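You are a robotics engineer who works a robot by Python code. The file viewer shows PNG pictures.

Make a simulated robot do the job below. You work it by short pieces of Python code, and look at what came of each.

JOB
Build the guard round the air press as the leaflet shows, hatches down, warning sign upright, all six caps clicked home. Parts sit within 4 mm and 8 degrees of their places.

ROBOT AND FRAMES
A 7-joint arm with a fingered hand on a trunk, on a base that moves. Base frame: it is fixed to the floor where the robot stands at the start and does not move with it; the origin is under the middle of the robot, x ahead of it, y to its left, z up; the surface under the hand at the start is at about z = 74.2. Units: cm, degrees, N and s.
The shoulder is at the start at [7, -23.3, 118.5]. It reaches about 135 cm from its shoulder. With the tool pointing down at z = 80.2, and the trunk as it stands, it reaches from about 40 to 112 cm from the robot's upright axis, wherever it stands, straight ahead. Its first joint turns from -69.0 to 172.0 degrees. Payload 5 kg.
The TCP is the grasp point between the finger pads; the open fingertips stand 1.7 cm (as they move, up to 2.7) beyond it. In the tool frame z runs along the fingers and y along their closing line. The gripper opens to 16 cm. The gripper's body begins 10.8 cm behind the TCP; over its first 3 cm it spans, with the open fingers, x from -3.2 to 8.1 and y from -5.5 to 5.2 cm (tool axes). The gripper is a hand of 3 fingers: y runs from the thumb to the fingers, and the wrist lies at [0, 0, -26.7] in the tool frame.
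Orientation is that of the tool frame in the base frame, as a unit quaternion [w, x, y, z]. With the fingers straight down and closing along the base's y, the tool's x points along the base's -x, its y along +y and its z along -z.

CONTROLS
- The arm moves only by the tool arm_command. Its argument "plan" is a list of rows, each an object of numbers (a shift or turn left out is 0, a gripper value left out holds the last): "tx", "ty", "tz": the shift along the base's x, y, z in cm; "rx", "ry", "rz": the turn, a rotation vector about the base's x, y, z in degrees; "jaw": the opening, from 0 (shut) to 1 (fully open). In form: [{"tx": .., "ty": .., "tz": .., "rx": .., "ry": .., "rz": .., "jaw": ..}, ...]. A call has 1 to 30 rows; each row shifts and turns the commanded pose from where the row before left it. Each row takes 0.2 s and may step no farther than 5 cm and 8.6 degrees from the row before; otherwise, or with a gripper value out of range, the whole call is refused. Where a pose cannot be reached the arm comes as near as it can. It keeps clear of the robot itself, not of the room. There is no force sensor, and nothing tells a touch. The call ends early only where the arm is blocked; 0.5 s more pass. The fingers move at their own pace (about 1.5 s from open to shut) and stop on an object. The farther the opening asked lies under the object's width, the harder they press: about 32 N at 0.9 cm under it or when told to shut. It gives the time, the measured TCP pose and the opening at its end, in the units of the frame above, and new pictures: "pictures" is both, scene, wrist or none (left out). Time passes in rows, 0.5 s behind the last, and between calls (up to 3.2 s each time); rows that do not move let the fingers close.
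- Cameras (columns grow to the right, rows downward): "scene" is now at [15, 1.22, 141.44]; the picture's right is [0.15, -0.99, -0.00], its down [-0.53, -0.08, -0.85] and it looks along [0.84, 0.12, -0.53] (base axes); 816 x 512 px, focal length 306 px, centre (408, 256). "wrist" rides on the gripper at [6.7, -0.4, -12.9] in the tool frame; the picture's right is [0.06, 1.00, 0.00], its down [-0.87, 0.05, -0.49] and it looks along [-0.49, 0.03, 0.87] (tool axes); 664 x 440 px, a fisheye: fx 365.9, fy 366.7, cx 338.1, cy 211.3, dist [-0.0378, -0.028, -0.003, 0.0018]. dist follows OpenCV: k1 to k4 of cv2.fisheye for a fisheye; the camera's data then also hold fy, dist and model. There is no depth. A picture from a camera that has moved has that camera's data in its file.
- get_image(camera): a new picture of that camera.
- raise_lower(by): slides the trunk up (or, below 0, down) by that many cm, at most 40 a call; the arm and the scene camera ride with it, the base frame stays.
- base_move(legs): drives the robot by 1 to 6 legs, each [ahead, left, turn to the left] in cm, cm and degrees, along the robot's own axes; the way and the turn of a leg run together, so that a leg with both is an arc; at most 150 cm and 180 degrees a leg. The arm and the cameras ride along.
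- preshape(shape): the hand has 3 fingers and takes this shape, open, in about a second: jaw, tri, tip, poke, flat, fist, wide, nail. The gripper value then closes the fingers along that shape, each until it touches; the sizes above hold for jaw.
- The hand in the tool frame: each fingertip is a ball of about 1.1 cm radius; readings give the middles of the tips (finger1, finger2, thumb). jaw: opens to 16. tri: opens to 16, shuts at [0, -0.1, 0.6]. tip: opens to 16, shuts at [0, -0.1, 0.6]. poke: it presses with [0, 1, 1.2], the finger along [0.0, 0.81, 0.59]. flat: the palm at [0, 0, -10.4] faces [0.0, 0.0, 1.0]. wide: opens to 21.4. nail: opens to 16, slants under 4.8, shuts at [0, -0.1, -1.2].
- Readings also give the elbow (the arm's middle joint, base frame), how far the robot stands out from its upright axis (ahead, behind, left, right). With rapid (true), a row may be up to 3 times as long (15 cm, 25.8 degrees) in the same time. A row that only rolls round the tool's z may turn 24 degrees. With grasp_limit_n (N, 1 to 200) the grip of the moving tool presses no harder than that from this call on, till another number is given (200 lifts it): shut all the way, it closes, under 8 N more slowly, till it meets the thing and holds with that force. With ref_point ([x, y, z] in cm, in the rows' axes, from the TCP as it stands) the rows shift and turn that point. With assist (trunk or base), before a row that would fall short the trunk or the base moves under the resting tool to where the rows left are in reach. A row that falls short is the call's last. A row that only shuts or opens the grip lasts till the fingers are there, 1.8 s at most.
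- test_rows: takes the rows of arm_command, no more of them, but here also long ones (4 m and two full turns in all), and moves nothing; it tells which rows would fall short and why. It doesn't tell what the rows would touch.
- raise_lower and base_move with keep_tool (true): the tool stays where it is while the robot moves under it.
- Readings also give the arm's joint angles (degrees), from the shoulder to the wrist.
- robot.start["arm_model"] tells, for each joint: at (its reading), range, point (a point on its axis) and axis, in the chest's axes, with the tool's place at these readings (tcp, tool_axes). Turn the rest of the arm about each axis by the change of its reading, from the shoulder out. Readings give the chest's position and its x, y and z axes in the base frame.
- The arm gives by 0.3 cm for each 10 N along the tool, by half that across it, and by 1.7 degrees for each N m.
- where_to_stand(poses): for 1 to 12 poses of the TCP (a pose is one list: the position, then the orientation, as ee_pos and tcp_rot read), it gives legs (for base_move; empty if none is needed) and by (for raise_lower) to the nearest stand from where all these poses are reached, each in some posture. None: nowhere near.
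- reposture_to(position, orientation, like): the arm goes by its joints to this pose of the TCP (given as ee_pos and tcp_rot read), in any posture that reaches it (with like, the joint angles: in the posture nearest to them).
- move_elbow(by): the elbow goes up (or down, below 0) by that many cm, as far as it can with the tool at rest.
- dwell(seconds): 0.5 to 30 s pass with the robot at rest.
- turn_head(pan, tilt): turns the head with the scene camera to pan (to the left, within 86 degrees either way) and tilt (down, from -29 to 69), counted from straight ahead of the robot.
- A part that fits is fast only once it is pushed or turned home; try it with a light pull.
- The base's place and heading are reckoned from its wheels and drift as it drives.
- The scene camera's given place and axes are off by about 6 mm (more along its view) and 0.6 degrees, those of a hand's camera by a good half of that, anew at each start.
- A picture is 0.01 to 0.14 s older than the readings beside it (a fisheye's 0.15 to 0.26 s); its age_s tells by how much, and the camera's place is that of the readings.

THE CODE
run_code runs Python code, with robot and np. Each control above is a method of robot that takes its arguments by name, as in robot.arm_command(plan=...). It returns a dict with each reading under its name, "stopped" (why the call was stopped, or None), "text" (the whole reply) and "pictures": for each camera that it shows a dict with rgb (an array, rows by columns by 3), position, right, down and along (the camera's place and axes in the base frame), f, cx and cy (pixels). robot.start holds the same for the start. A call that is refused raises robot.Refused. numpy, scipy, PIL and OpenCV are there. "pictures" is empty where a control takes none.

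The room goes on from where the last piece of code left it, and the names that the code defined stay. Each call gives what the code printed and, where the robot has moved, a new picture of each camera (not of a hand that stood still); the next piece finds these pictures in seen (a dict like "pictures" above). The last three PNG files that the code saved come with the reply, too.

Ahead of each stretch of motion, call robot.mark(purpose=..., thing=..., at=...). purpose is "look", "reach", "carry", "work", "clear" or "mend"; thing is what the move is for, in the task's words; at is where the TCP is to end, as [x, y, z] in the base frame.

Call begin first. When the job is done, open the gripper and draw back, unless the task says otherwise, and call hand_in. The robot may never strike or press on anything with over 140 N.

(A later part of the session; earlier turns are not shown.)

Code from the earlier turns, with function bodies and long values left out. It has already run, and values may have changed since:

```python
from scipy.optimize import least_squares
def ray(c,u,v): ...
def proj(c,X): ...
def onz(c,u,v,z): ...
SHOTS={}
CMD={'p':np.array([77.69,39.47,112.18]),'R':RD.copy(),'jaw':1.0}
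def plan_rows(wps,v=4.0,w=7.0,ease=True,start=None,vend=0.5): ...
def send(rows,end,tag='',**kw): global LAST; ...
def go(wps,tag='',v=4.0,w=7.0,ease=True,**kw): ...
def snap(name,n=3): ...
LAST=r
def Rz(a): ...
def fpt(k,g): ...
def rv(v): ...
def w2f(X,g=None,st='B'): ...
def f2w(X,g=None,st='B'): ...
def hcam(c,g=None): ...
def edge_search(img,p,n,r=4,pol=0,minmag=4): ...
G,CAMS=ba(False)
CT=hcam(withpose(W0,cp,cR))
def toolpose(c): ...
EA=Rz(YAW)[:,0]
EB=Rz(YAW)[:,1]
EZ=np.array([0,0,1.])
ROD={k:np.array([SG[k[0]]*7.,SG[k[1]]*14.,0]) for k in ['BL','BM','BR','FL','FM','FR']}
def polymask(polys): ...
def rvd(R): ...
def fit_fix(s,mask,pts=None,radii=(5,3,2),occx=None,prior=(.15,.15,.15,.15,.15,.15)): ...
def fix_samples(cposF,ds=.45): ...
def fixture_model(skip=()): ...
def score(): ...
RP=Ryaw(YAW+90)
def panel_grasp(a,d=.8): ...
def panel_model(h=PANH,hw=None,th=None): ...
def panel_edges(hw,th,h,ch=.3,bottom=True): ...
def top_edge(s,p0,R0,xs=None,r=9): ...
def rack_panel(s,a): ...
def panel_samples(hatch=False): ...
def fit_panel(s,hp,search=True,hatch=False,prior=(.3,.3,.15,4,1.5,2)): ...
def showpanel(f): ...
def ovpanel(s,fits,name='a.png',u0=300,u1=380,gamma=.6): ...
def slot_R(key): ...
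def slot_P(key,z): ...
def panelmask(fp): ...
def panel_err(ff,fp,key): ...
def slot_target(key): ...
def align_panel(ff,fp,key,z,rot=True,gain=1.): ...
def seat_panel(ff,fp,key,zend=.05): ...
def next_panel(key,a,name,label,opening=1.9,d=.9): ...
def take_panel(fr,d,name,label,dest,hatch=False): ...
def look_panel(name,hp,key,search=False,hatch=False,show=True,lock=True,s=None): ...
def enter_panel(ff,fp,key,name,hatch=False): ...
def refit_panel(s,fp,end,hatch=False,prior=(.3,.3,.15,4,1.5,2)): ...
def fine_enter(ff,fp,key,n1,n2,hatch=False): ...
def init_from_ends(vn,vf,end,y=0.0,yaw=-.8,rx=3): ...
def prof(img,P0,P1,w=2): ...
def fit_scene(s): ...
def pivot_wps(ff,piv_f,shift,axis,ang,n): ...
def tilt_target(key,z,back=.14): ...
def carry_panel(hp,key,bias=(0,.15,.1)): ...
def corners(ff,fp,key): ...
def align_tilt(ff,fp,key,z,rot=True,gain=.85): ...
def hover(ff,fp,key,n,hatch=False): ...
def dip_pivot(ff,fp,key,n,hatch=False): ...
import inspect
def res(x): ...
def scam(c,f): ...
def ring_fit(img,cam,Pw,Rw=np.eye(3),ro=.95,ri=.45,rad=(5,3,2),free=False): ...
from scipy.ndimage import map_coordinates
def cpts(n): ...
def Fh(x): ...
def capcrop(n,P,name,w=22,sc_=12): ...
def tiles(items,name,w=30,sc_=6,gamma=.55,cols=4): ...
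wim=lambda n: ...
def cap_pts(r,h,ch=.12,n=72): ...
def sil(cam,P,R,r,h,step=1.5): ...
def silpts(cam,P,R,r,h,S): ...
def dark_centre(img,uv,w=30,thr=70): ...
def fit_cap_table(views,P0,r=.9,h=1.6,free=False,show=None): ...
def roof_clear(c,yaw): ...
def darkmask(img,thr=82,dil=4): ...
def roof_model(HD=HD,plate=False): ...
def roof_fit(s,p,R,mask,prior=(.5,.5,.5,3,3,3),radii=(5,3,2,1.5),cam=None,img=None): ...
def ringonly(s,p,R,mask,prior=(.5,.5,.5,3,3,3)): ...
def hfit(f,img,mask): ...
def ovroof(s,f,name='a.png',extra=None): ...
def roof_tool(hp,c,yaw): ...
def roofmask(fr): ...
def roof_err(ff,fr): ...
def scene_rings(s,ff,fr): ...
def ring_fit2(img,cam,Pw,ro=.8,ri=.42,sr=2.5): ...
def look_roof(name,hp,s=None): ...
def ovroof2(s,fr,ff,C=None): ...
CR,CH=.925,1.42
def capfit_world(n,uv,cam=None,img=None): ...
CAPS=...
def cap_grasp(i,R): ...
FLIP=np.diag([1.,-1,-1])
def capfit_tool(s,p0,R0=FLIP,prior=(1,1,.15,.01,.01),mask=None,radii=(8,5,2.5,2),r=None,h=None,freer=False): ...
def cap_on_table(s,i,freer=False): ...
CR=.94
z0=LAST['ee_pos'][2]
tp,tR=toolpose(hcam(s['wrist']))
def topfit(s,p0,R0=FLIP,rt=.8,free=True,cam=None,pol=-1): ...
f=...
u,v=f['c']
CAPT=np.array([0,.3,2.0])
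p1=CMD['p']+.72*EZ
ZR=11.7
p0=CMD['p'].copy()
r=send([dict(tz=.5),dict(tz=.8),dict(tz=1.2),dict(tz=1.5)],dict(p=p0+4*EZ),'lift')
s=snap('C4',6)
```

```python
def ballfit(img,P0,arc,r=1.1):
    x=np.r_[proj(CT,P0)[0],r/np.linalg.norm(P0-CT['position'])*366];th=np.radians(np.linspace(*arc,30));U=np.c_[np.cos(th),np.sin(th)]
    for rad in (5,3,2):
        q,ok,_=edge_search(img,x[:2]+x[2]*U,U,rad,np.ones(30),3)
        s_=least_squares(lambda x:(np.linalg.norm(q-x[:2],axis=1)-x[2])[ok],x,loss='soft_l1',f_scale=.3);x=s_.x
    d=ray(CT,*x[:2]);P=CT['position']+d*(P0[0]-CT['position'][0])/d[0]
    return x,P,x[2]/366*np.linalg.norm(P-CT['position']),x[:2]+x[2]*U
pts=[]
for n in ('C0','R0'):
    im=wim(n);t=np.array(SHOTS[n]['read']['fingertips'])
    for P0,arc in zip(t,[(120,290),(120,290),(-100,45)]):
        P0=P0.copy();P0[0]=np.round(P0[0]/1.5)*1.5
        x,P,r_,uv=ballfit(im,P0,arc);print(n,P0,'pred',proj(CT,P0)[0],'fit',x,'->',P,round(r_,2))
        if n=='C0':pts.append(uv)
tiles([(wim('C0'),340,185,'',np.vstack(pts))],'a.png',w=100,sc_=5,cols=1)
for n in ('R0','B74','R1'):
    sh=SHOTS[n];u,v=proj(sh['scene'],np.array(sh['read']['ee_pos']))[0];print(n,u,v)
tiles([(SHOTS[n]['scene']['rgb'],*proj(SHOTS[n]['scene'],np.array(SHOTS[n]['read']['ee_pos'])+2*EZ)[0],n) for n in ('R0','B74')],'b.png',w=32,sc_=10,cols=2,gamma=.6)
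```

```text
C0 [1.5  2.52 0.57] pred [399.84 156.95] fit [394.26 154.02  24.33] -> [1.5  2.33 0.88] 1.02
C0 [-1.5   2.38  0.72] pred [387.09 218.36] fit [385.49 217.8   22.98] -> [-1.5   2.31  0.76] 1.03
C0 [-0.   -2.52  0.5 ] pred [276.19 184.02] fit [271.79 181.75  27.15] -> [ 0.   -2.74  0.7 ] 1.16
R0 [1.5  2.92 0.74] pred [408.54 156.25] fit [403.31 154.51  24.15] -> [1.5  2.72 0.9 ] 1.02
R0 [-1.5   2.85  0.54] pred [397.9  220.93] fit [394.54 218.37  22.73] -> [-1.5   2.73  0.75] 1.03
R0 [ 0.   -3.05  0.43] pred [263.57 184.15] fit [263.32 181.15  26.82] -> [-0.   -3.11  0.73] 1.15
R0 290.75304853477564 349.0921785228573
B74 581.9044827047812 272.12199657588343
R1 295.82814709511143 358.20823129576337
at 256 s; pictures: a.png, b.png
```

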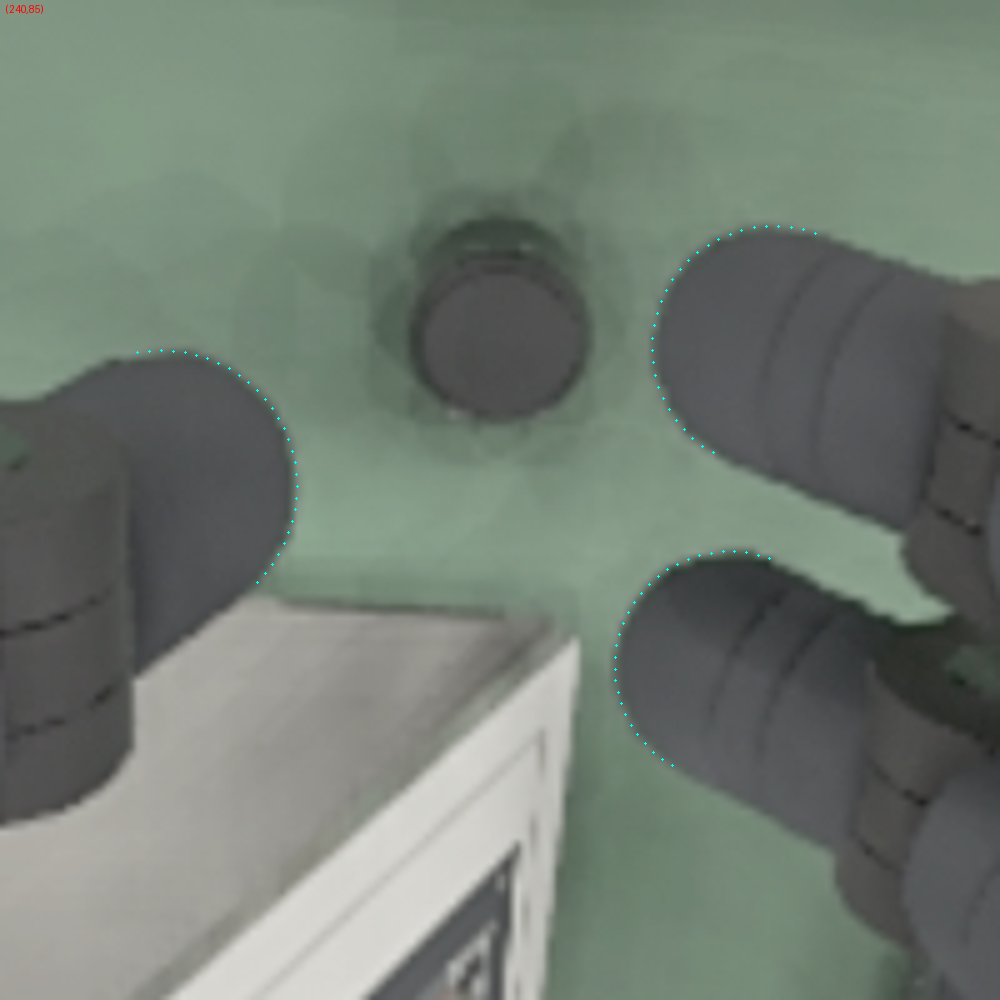

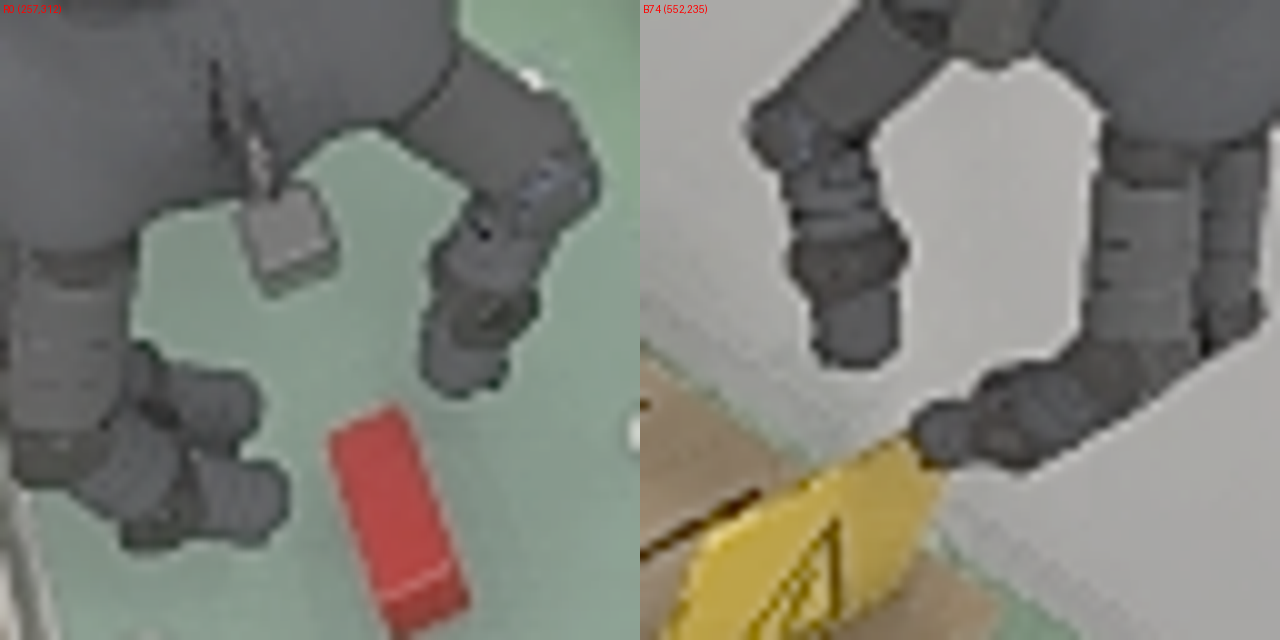

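```python
robot.mark(purpose='mend',thing='cap',at=list(p0))
go([(p0+1.0*EZ,None,None),(p0+.18*EZ,None,None)],'setdown',v=1.0)
r=send([dict(jaw=2.2/16),dict(tz=-.2)],dict(jaw=2.2/16,p=CMD['p']-.2*EZ),'open');print(r['fingertips'],r['ee_pos'])
s=snap('C5',5)
tiles([(s['wrist']['rgb'],343,180,''),(SHOTS['C1']['wrist']['rgb'],343,180,'')],'a.png',w=60,sc_=6,cols=2)
```

```text
setdown t 257.5 cmd [95.7  10.77 75.77] meas-cmd [-0.12  0.02  0.22] rot [0.49 0.03 0.1 ] open 0.33 stopped None trunk 28.5
open t 259.2 cmd [95.7  10.77 75.57] meas-cmd [-0.12  0.03  0.37] rot [0.47 0.19 0.27] open 2.62 stopped None trunk 28.5
[[1.48, 2.27, 0.48], [-1.49, 3.03, 0.71], [0.0, -2.35, 0.54]] [95.58, 10.8, 75.94]
at 259 s; pictures: scene, wrist, a.png
```

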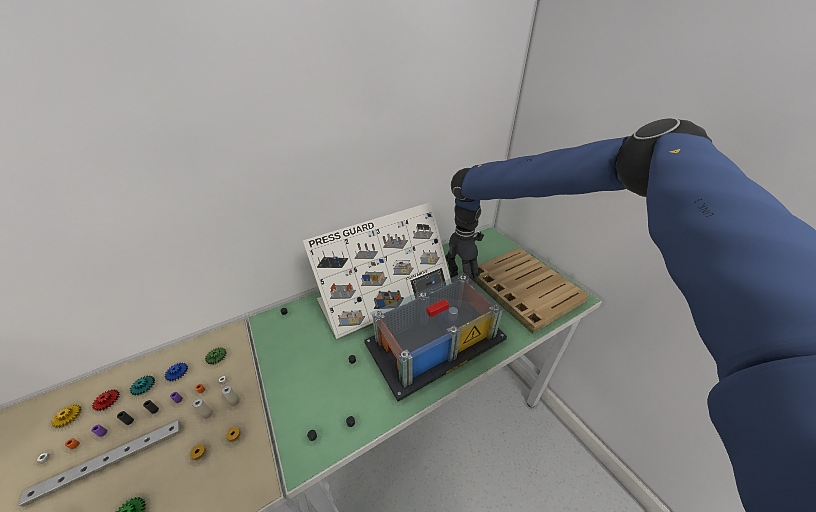

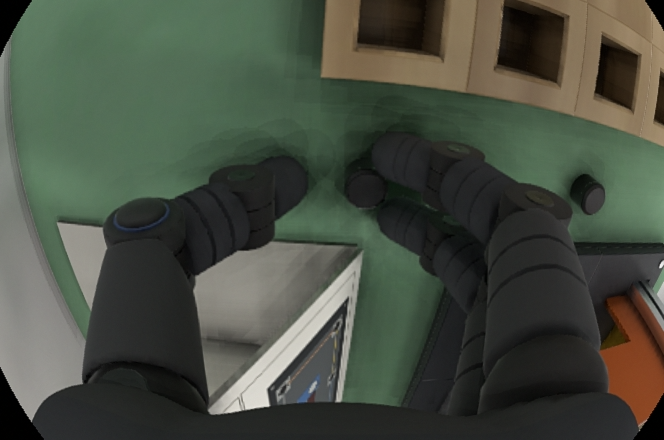

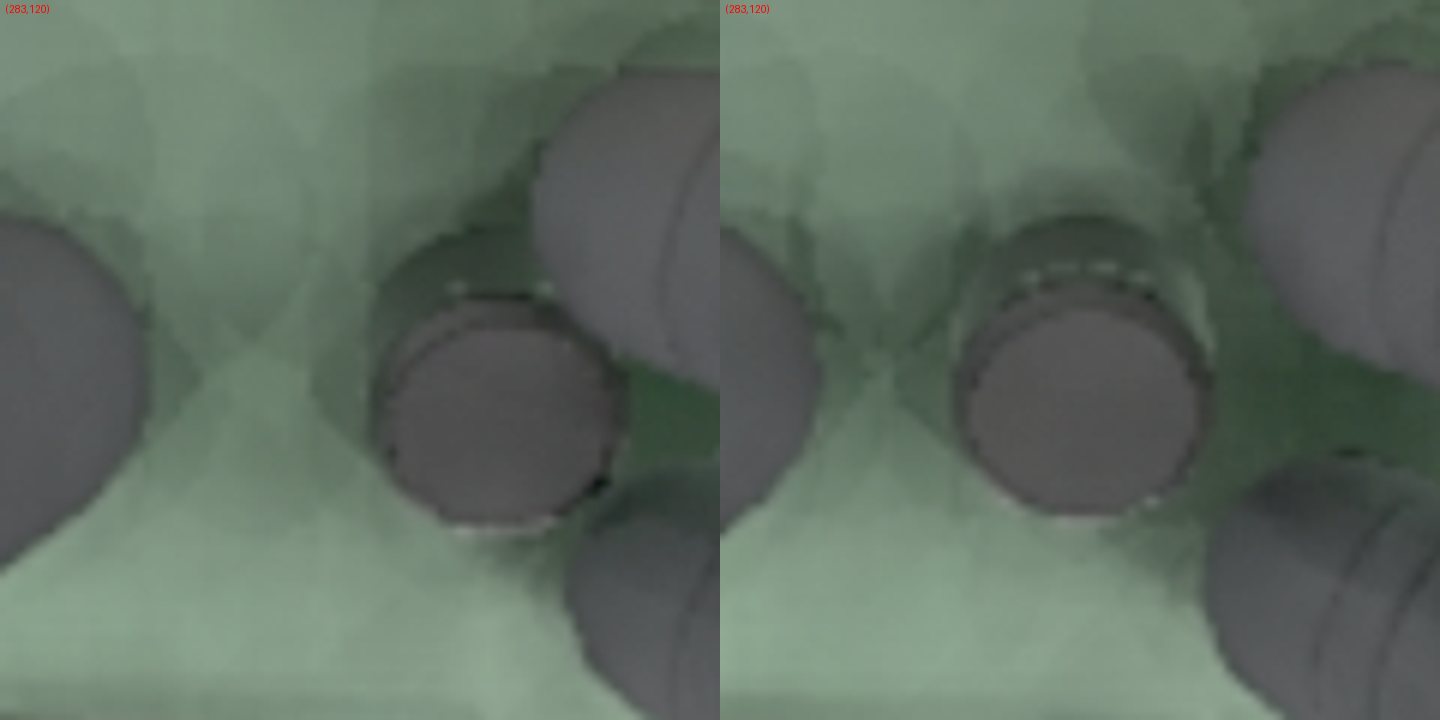

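```python
CAPT=np.array([0,.2,2.0])
def top_at(uv,z): d=ray(CT,*uv);return CT['position']+d*(z-CT['position'][2])/d[2]
f=topfit(s,top_at((366.3,190.3),2.02-CH),rt=.77);print(f['p'],f['rt'],f['c'])
d=CMD['R']@np.r_[f['p'][:2]-CAPT[:2],0];p1=CMD['p']+d
go([(CMD['p']+.5*d+.35*EZ,None,None),(p1+.3*EZ,None,None),(p1+.03*EZ,None,None)],'centre',v=.65,ease=False)
s=snap('C6',5);f=topfit(s,np.r_[CAPT[:2],2.02-CH],rt=.77);print(f['p'],f['rt'],f['c'],LAST['fingertips'])
tiles([(s['wrist']['rgb'],343,180,'',f['uv']),(SHOTS['C1']['wrist']['rgb'],343,180,'')],'a.png',w=70,sc_=5,cols=2)
```

```text
[-0.12  1.29  0.6 ] 0.7581112858688247 [366.38 190.4 ]
centre t 260.3 cmd [94.6  10.74 75.6 ] meas-cmd [-0.24  0.05  0.24] rot [ 0.41 -0.05  0.27] open 2.21 stopped None trunk 28.5
[0.07 0.04 0.6 ] 0.7637789589770805 [337.15 184.69] [[1.52, 2.1, 0.45], [-1.6, 2.11, 0.6], [0.0, -2.35, 0.54]]
at 260 s; pictures: scene, wrist, a.png
```

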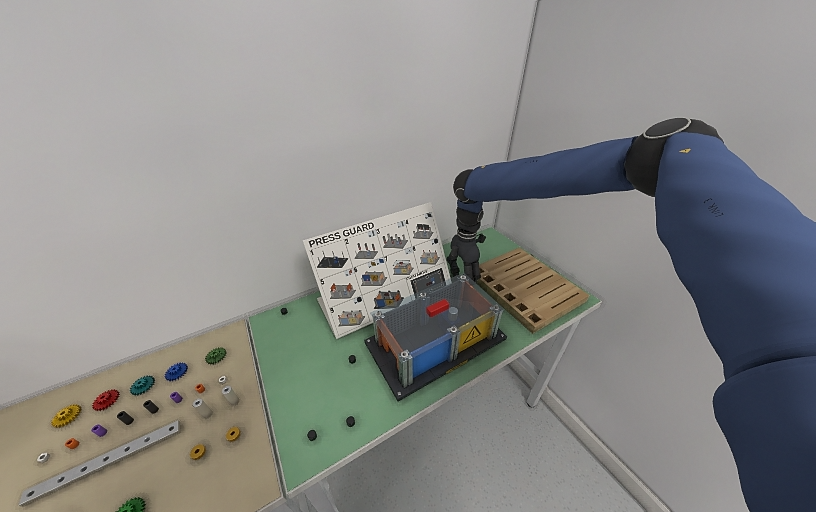

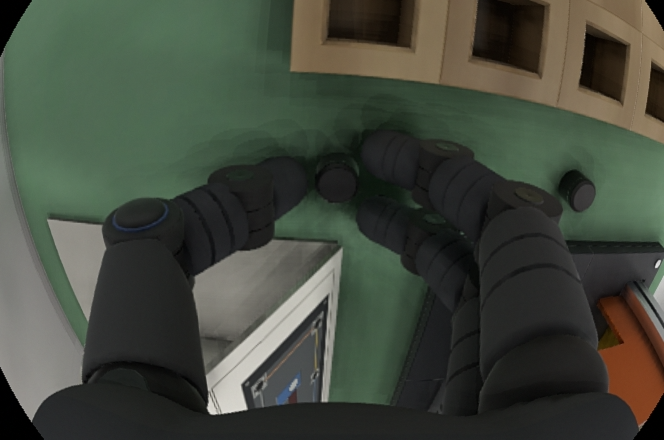

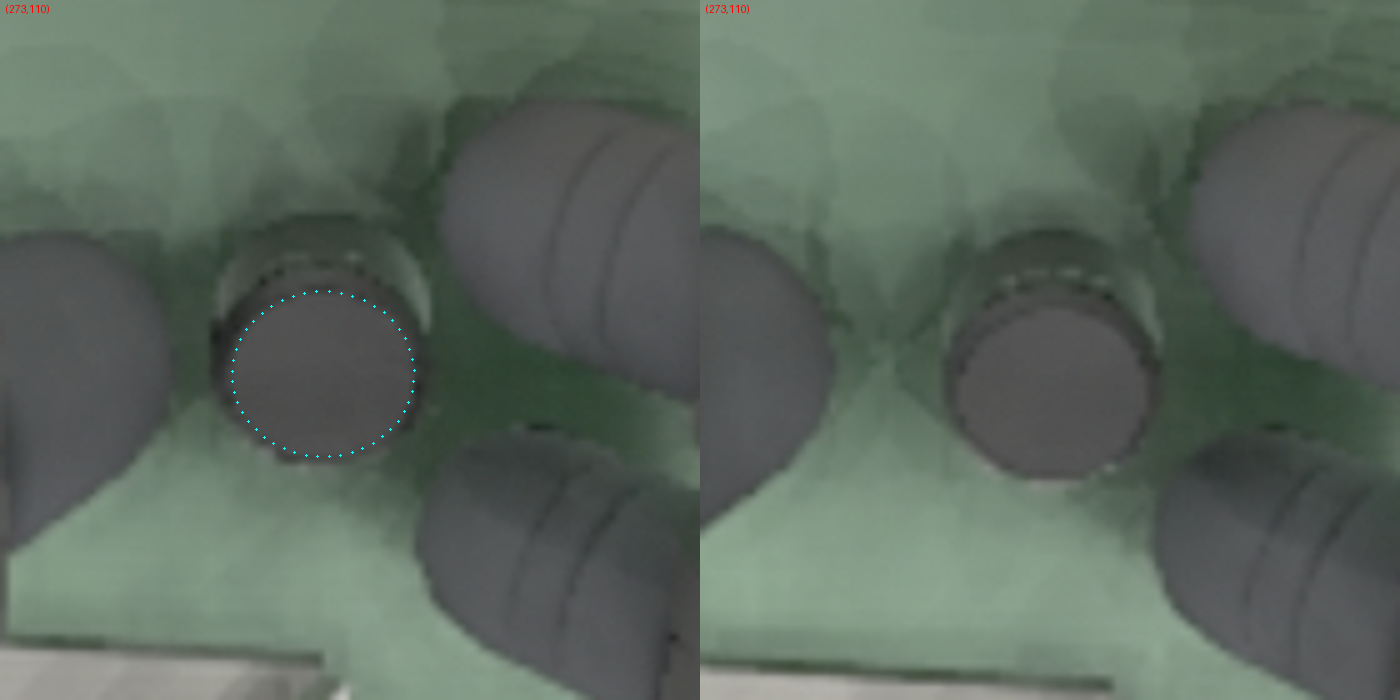

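```python
JG=.6/16
r=send([dict(jaw=JG,tz=-.05),dict(jaw=JG),dict(jaw=JG),dict(jaw=JG)],dict(p=CMD['p']-.05*EZ,jaw=JG),'grip',grasp_limit_n=10);print(r['fingertips'],r['ee_pos'])
s=snap('C7',5)
tiles([(s['wrist']['rgb'],343,180,''),(SHOTS['C3']['wrist']['rgb'],343,180,'')],'a.png',w=45,sc_=8,cols=2)
```

```text
grip t 261.5 cmd [94.6  10.74 75.55] meas-cmd [-0.16  0.13  0.25] rot [ 0.41 -0.05  0.27] open 0.94 stopped None trunk 28.5
[[1.51, 1.49, 0.55], [-1.45, 1.28, 0.52], [0.06, -1.48, 0.39]] [94.44, 10.87, 75.8]
at 262 s; pictures: scene, wrist, a.png
```

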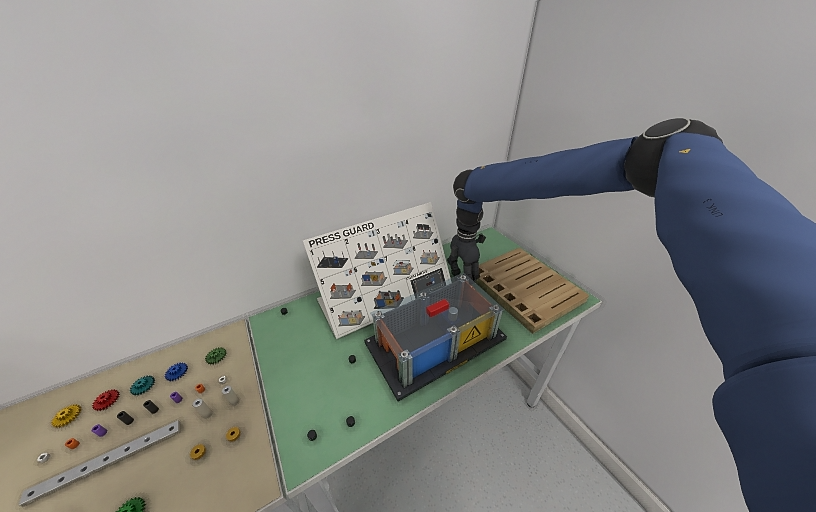

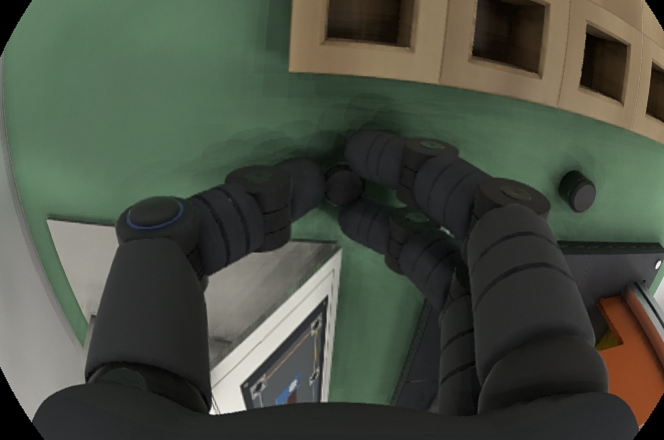

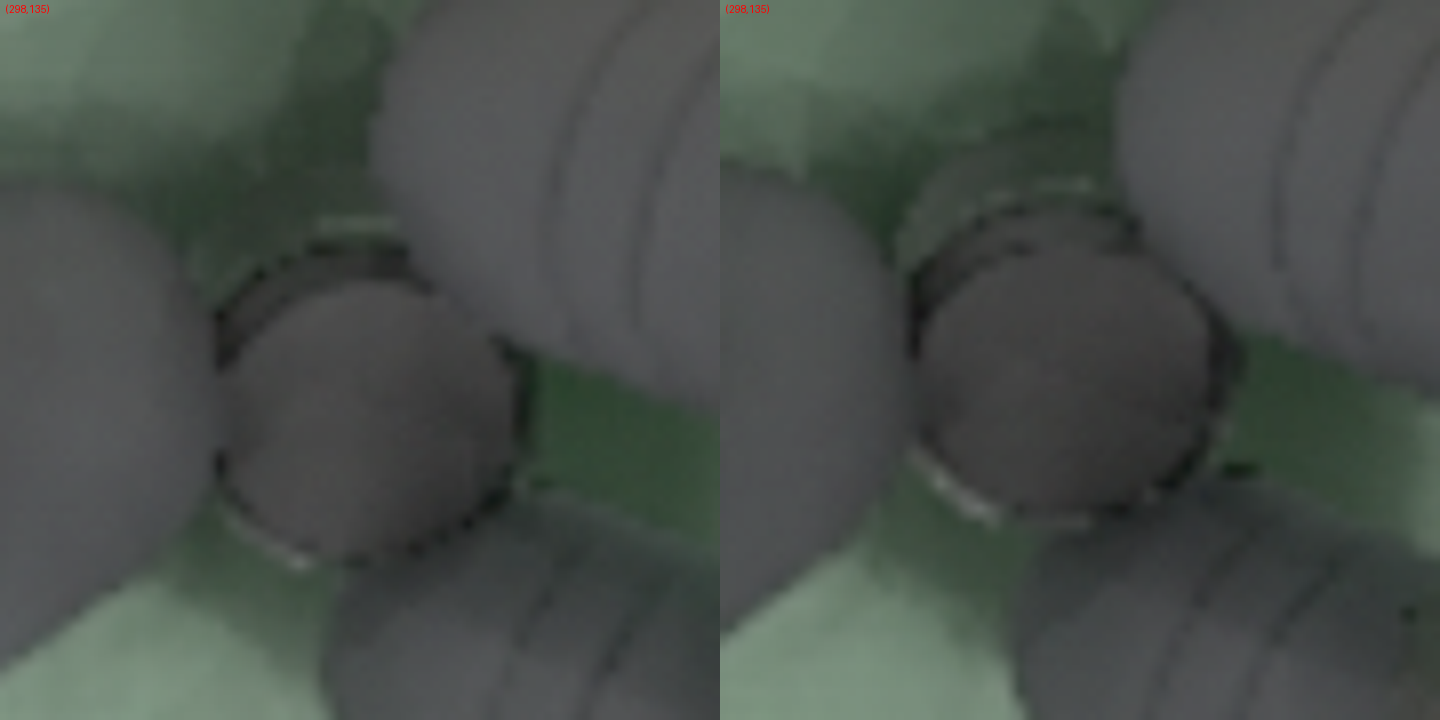

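```python
robot.mark(purpose='carry',thing='cap',at=list(f2w(ROD['BR']+[0,0,ZR])-RP@CAPT))
p0=CMD['p'].copy()
r=send([dict(tz=.5),dict(tz=.8),dict(tz=1.2),dict(tz=1.5)],dict(p=p0+4*EZ),'lift');print(r['fingertips'])
s=snap('C8',6)
tiles([(s['wrist']['rgb'],343,180,''),(SHOTS['C7']['wrist']['rgb'],343,180,'')],'a.png',w=45,sc_=8,cols=2)
```

```text
lift t 262.8 cmd [94.6  10.74 79.55] meas-cmd [-0.06  0.13  0.21] rot [0.48 0.03 0.27] open 0.96 stopped None trunk 28.5
[[1.51, 1.49, 0.55], [-1.45, 1.28, 0.52], [0.06, -1.48, 0.39]]
at 263 s; pictures: scene, wrist, a.png
```

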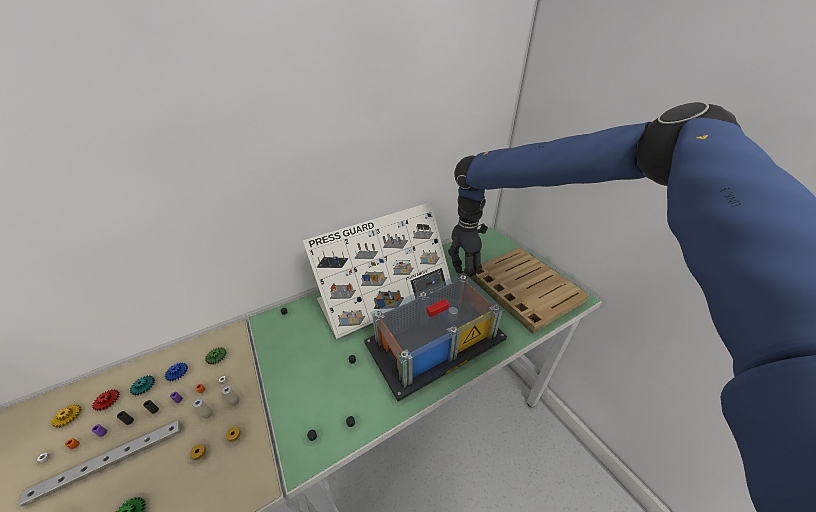

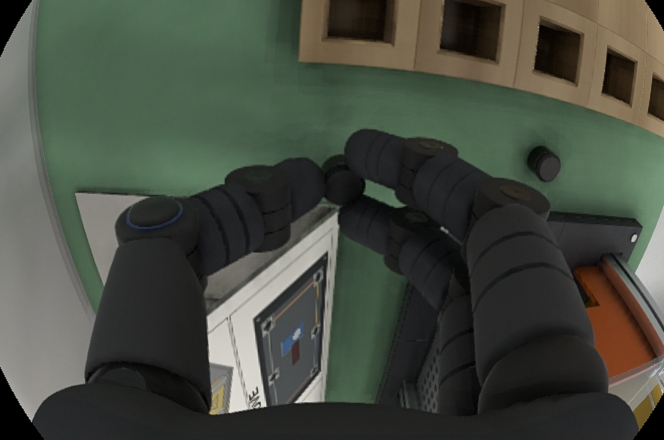

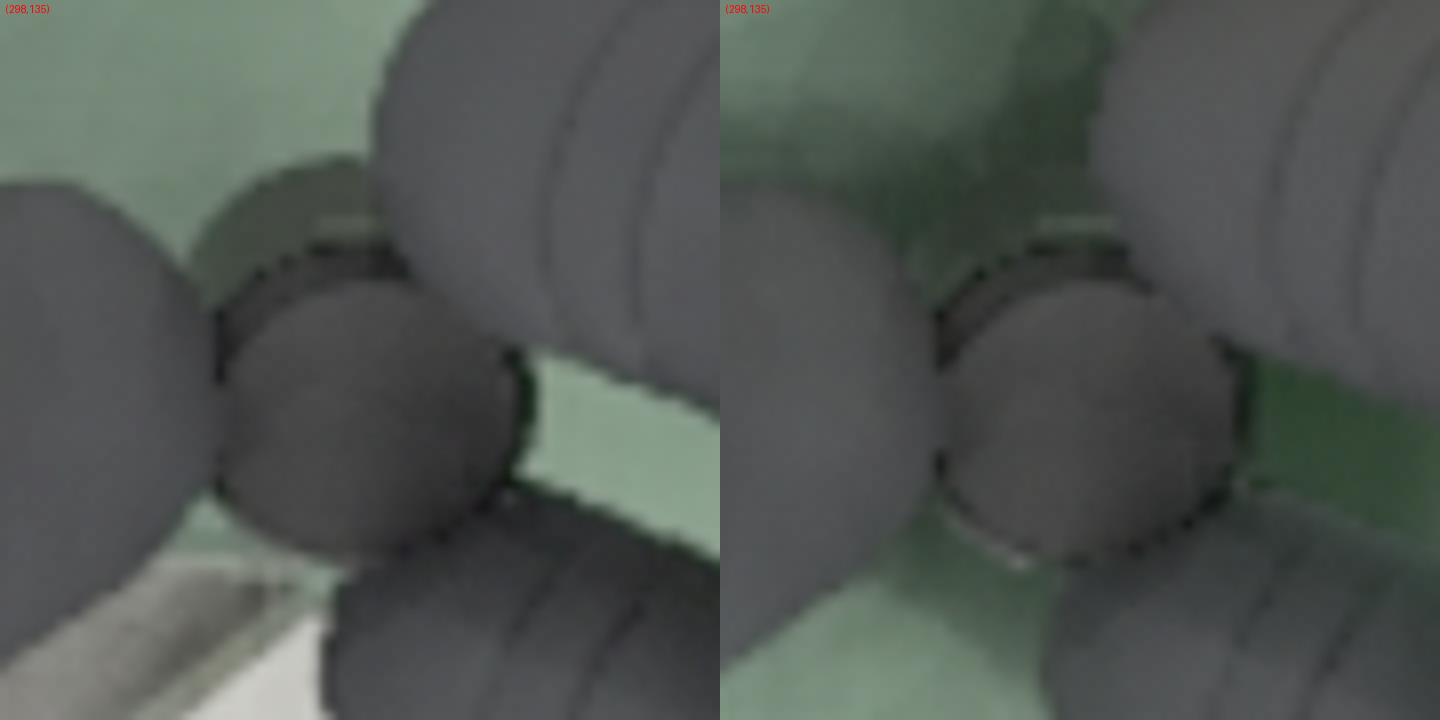

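```python
def caphand(s,p0,R0=FLIP,prior=(.4,.4,.08,8,8),radii=(5,3,2,1.5),bright=58,show='a.png',quiet=False):
    img=s['wrist']['rgb'];x=np.zeros(5);pr=np.array(prior,float);gm=img.astype(float)[...,1]
    def pose(x):
        R=rv([x[3],x[4],0])@R0;top=p0+R0[:,2]*1.1+x[:3];return top-R[:,2]*1.1,R,CR,CH
    for rad in radii:
        S=sil(CT,*pose(x),step=1.);uv=silpts(CT,*pose(x),S);q,ok,mag=edge_search(img,uv,S[3],rad,np.ones(len(uv)),6)
        o=q+2.5*S[3];ok&=map_coordinates(gm,[o[:,1],o[:,0]],order=1)>bright
        ok&=np.roll(ok,1)&np.roll(ok,-1)&np.roll(ok,2)&np.roll(ok,-2)
        s_=least_squares(lambda x:np.r_[((silpts(CT,*pose(x),S)-q)*S[3]).sum(1)[ok]*1.2,x/pr],x,loss='soft_l1',f_scale=.5);x=s_.x
    p,R,_,_=pose(x);f=dict(p=p,R=R,n=ok.sum(),med=np.median(np.abs(s_.fun[:-5]))/1.2,uv=silpts(CT,p,R,CR,CH,S),q=q[ok],sd=np.sqrt(np.diag(np.linalg.inv(s_.jac.T@s_.jac))))
    th=np.linspace(0,2*np.pi,40);f['top']=proj(CT,p+np.c_[.77*np.cos(th),.77*np.sin(th),CH+0*th]@R.T)
    if not quiet: print('cap foot',p,'tilt',rvd(R@FLIP.T)[:2],'sd',f['sd'],f['n'],round(f['med'],2))
    if show: tiles([(img,343,180,'',np.vstack([f['uv'],f['top']])),(img,343,180,'',f['q'])],show,w=45,sc_=8,cols=2)
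    return f
hc=caphand(s,np.array([0,.3,2.0]))
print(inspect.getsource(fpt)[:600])
```

```text
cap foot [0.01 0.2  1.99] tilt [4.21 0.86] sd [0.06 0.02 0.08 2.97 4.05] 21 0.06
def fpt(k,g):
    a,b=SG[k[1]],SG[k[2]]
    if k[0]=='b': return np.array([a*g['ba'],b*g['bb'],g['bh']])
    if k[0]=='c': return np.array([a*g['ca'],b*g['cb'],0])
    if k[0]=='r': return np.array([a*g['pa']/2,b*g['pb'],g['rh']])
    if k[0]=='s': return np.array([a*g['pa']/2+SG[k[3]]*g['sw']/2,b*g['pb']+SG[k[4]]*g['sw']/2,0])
at 263 s; pictures: a.png
```

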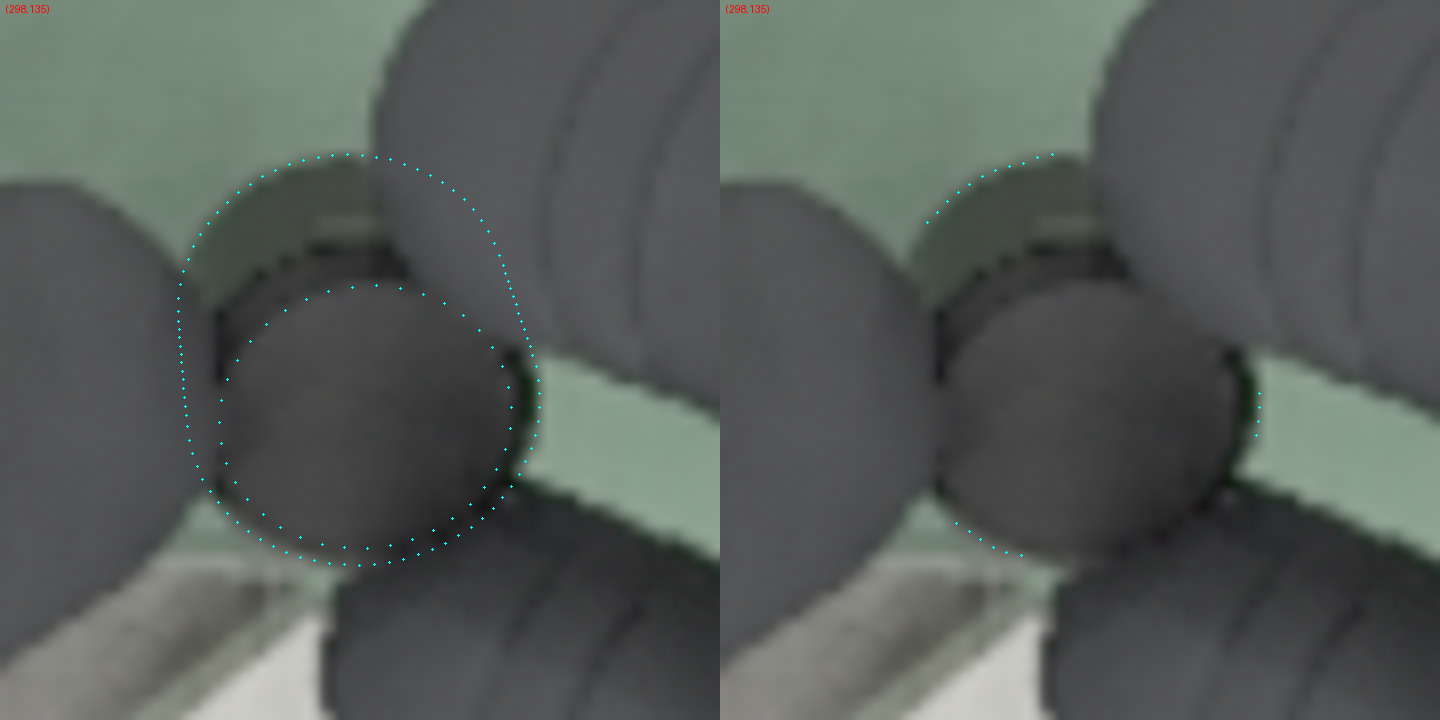

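```python
def cap_tool(hc,key,z,R0,comp=.5):
    t=rvd(hc['R']@FLIP.T);R=R0@rv([-comp*t[0],-comp*t[1],0])
    return f2w(ROD[key]+[0,0,z])-R@hc['p'],R
tp,tR=cap_tool(hc,'BR',15.9,RP);tp=tp-[-.2,0,.2]
p0=CMD['p'].copy()
rows,end=plan_rows([(np.r_[p0[:2],tp[2]-2.5],None,None),(np.r_[p0[:2]+.3*(tp-p0)[:2],tp[2]+.3],None,None),(tp,tR,None)],v=3,w=5)
r=send(rows+[dict(tx=0.)],end,'overBR');print(r['fingertips'])
s=snap('C9',6)
tiles([(s['wrist']['rgb'],340,165,'')],'a.png',w=60,sc_=8,cols=1,gamma=.7)
```

```text
overBR t 265.3 cmd [85.42 16.63 92.83] meas-cmd [-0.21  0.06  0.24] rot [ 0.7  -0.14  0.09] open 0.96 stopped None trunk 28.5
[[1.51, 1.49, 0.55], [-1.45, 1.28, 0.52], [0.06, -1.48, 0.39]]
at 265 s; pictures: scene, wrist, a.png
```

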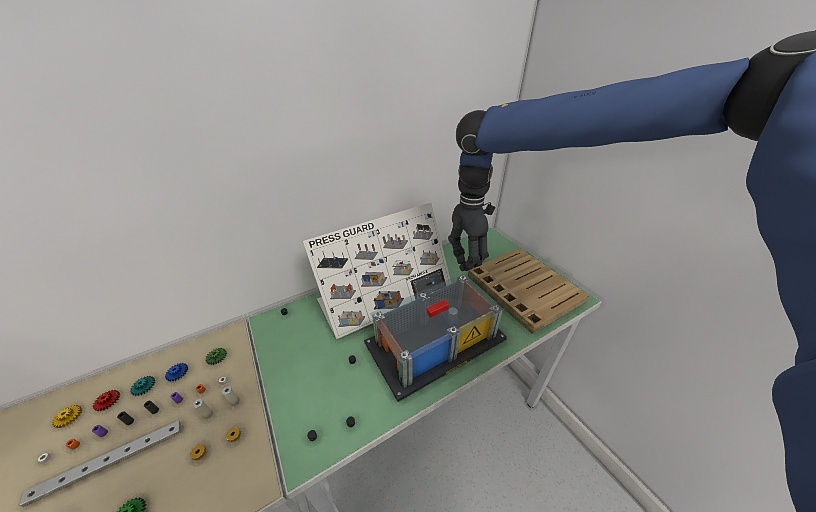

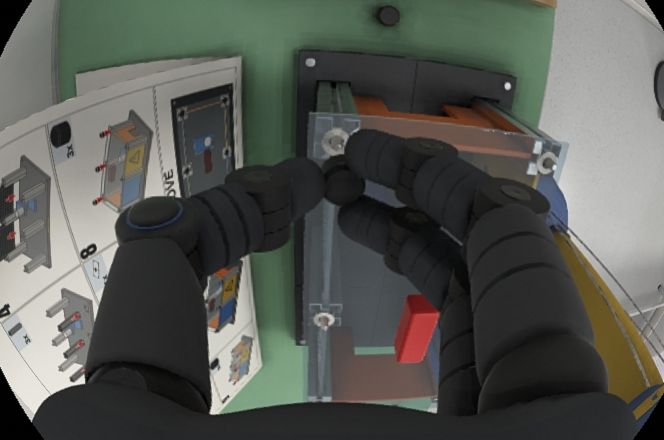

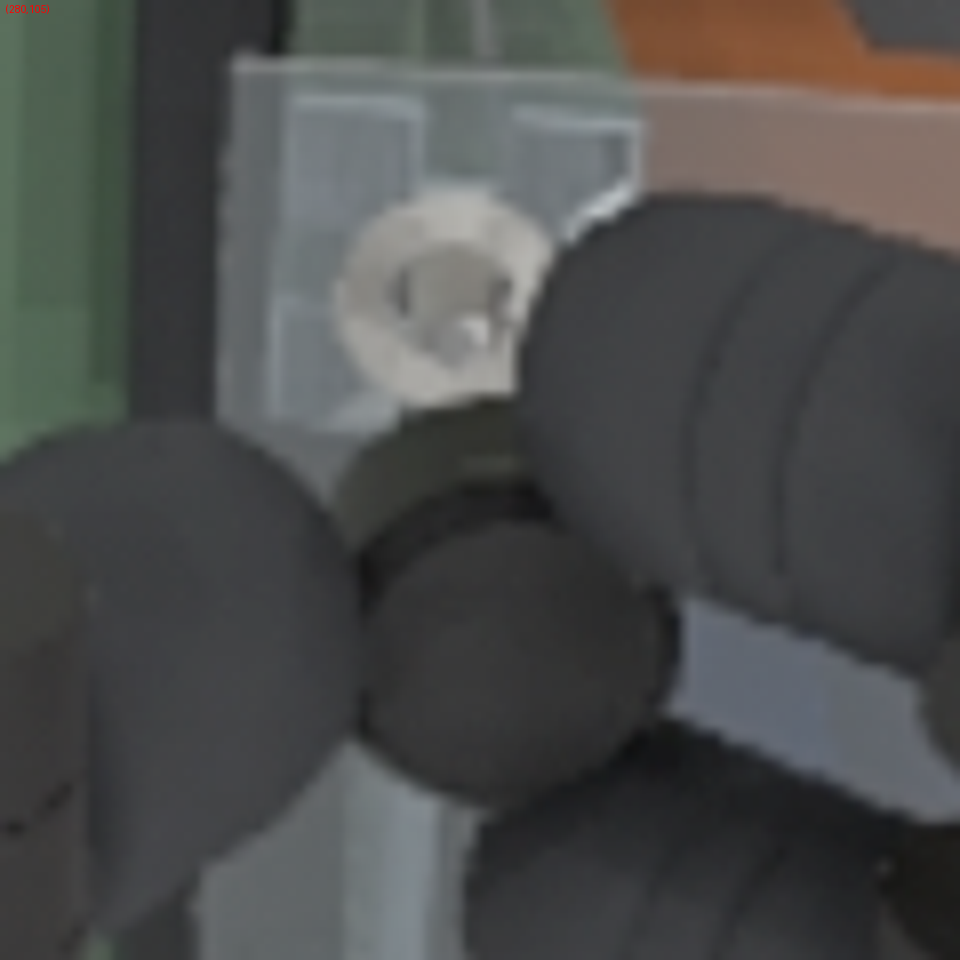

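```python
FINGC=polymask([[(0,440),(0,405),(40,385),(80,372),(88,300),(108,245),(113,205),(150,190),(190,192),(224,164),(268,162),(292,152),(320,156),(330,152),(343,150),(345,135),(365,124),(402,132),(425,133),(455,140),(468,160),(485,172),(520,174),(550,190),(556,225),(590,300),(612,370),(616,385),(664,420),(664,440)],],)&~polymask([[(300,222),(323,208),(334,214),(337,232),(378,254),(386,272),(436,316),(436,398),(330,397),(216,405),(213,330),(212,280),(252,256),(290,250)]])
def caps_model():
    X=[];T=[];th=np.linspace(0,2*np.pi,24,endpoint=False);U=np.c_[np.cos(th),np.sin(th),0*th];V=np.c_[-np.sin(th),np.cos(th),0*th]
    return U,V
ff=fit_fix(s,FINGC);print('fix',ff['x'],ff['sd'],ff['n'],round(ff['med'],2),'tool-cmd',ff['tp']-CMD['p'])
c=ff['cam']
print('tip',w2f(onz(c,336.9,146.8,f2w([0,0,12.55])[2])))
im=s['wrist']['rgb']
for k in ('BR','BM','FR'):
    q,r_,m,b=ring_fit(im,c,f2w(ROD[k]+[0,0,11.65]),ro=.8,ri=.42);print(k,q,w2f(onz(c,*q,f2w([0,0,11.65])[2])),r_,m)
print('corner',w2f(onz(c,308.8,112.3,f2w([0,0,11.65])[2])),w2f(onz(c,568,143,f2w([0,0,11.65])[2])))
tips=proj(c,np.array([f2w(ROD[k]+[0,0,12.55]) for k in ROD]))
tiles([(im,u,v,'',np.vstack([ff['uv'],tips])) for u,v in [(335,120),(325,320),(540,150),(330,70),(490,95),(400,340)]],'a.png',w=40,sc_=6,cols=3,gamma=.8)
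```

```text
fix [-0.   -0.01  0.03 -0.06  0.11 -0.08] [0.05 0.05 0.05 0.09 0.1  0.06] 264 0.34 tool-cmd [-0.27  0.04  0.07]
tip [  7.01 -14.01  12.55]
BR [335.5  141.99] [  7.05 -13.97  11.65] [0.79 0.43] 0.13139795278858996
BM [323.53 319.52] [ 7.08  0.12 11.65] [0.81 0.43] 0.08478659050390921
FR [547.2 162.7] [ -7.08 -13.89  11.65] [0.81 0.43] 0.1246049683710791
corner [  8.6  -15.62  11.65] [ -8.5  -15.52  11.65]
at 265 s; pictures: a.png
```

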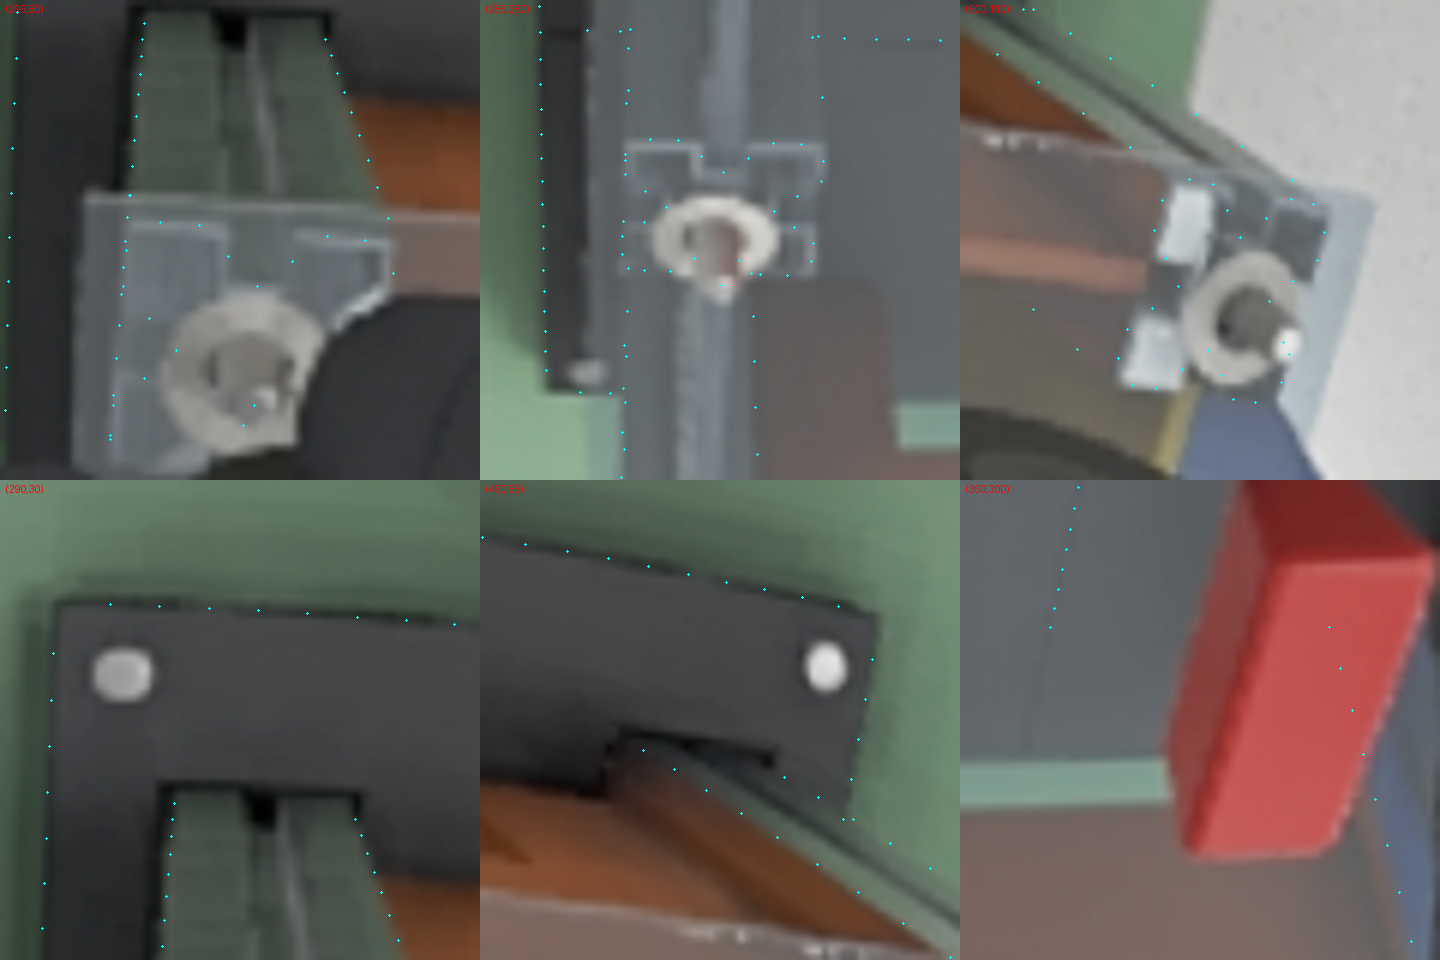

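```python
ZR=11.72;CAPPED=[]
_fs2=fix_samples
def fix_samples(cposF,ds=.45):
    X,T,B,occ,ch,wt=_fs2(cposF,ds);U,V=caps_model()
    Xr=[ROD[k]+[.02,.03,ZR]+.8*U for k in ROD if k not in CAPPED]
    near=np.zeros(len(X),bool)
    occ=list(occ)+[(np.array([0,0,ZR+1.1]),np.array([1.15,3.1,1.15]))]+[(ROD[k]+[0,0,ZR+.75],np.array([.95,.95,.75])) for k in CAPPED]+[(ROD[k]+[0,0,ZR+.45],np.array([.3,.3,.42])) for k in ROD if k not in CAPPED]
    # what lies behind a ring is hidden by it
    t=(ZR-cposF[2])/(X[:,2]-cposF[2]);Q=cposF+(X-cposF)*t[:,None]
    for k in ROD: near|=np.linalg.norm(Q[:,:2]-ROD[k][:2],axis=1)<1.0
    X,T,ch,wt=X[~near],T[~near],ch[~near],wt[~near]
    if Xr:
        n=len(Xr)*len(U);X=np.vstack([X]+Xr);T=np.vstack([T]+[V]*len(Xr));ch=np.r_[ch,np.zeros(n,int)];wt=np.r_[wt,np.ones(n)]
    return X,T,B,occ,ch,wt
def look_cap(name,hc,key,s=None,refit=True,show=True):
    s=s or snap(name,6)
    if refit: hc=caphand(s,hc['p'],hc['R'],prior=(.15,.15,.05,2,2),radii=(3,2,1.5),bright=52,show=None)
    ff=fit_fix(s,FINGC);e=w2f(ff['tp']+ff['tR']@hc['p'])-ROD[key];ax=(ff['tR']@hc['R'][:,2])@Rz(G['FB'][2])
    print('fix',ff['x'][:3],'sd',ff['sd'][:3],ff['n'],round(ff['med'],2),'tool-cmd',ff['tp']-CMD['p'],'| foot',e,'lean',np.degrees(ax[:2]))
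    if show:
        c=ff['cam'];tips=proj(c,np.array([f2w(ROD[k]+[0,0,12.55]) for k in ROD]));im=s['wrist']['rgb']
        tiles([(im,340,170,'',np.vstack([hc['uv'],hc['top'],ff['uv'],tips])),(im,340,170,'')],'a.png',w=50,sc_=7,cols=2,gamma=.65)
    ff['e']=e;return s,hc,ff
s,hc,ff=look_cap('C9',hc,'BR',s,show=False)
d=-ff['e'][0]*EA-ff['e'][1]*EB;p1=CMD['p']+d-(ff['e'][2]-12.85)*EZ
go([(p1+1.3*EZ,None,None),(p1,None,None)],'hover',v=1.0)
s,hc,ff=look_cap('C10',hc,'BR')
```

```text
cap foot [0.01 0.18 1.99] tilt [4.89 1.14] sd [0.03 0.02 0.05 1.92 1.88] 21 0.1
fix [0.03 0.   0.05] sd [0.04 0.04 0.04] 299 0.32 tool-cmd [-0.29  0.04  0.05] | foot [-0.05  0.07 15.76] lean [-3.13  0.06]
hover t 266.6 cmd [85.48 16.57 89.92] meas-cmd [-0.16 -0.05  0.04] rot [0.69 0.02 0.18] open 0.96 stopped None trunk 28.5
cap foot [0.04 0.11 1.97] tilt [8.03 1.87] sd [0.04 0.03 0.06 4.27 2.7 ] 12 0.15
fix [0.12 0.08 0.14] sd [0.04 0.04 0.03] 258 0.29 tool-cmd [-0.35 -0.01 -0.07] | foot [ 0.   -0.06 12.75] lean [-6.15  0.61]
at 267 s; pictures: scene, wrist, a.png
```

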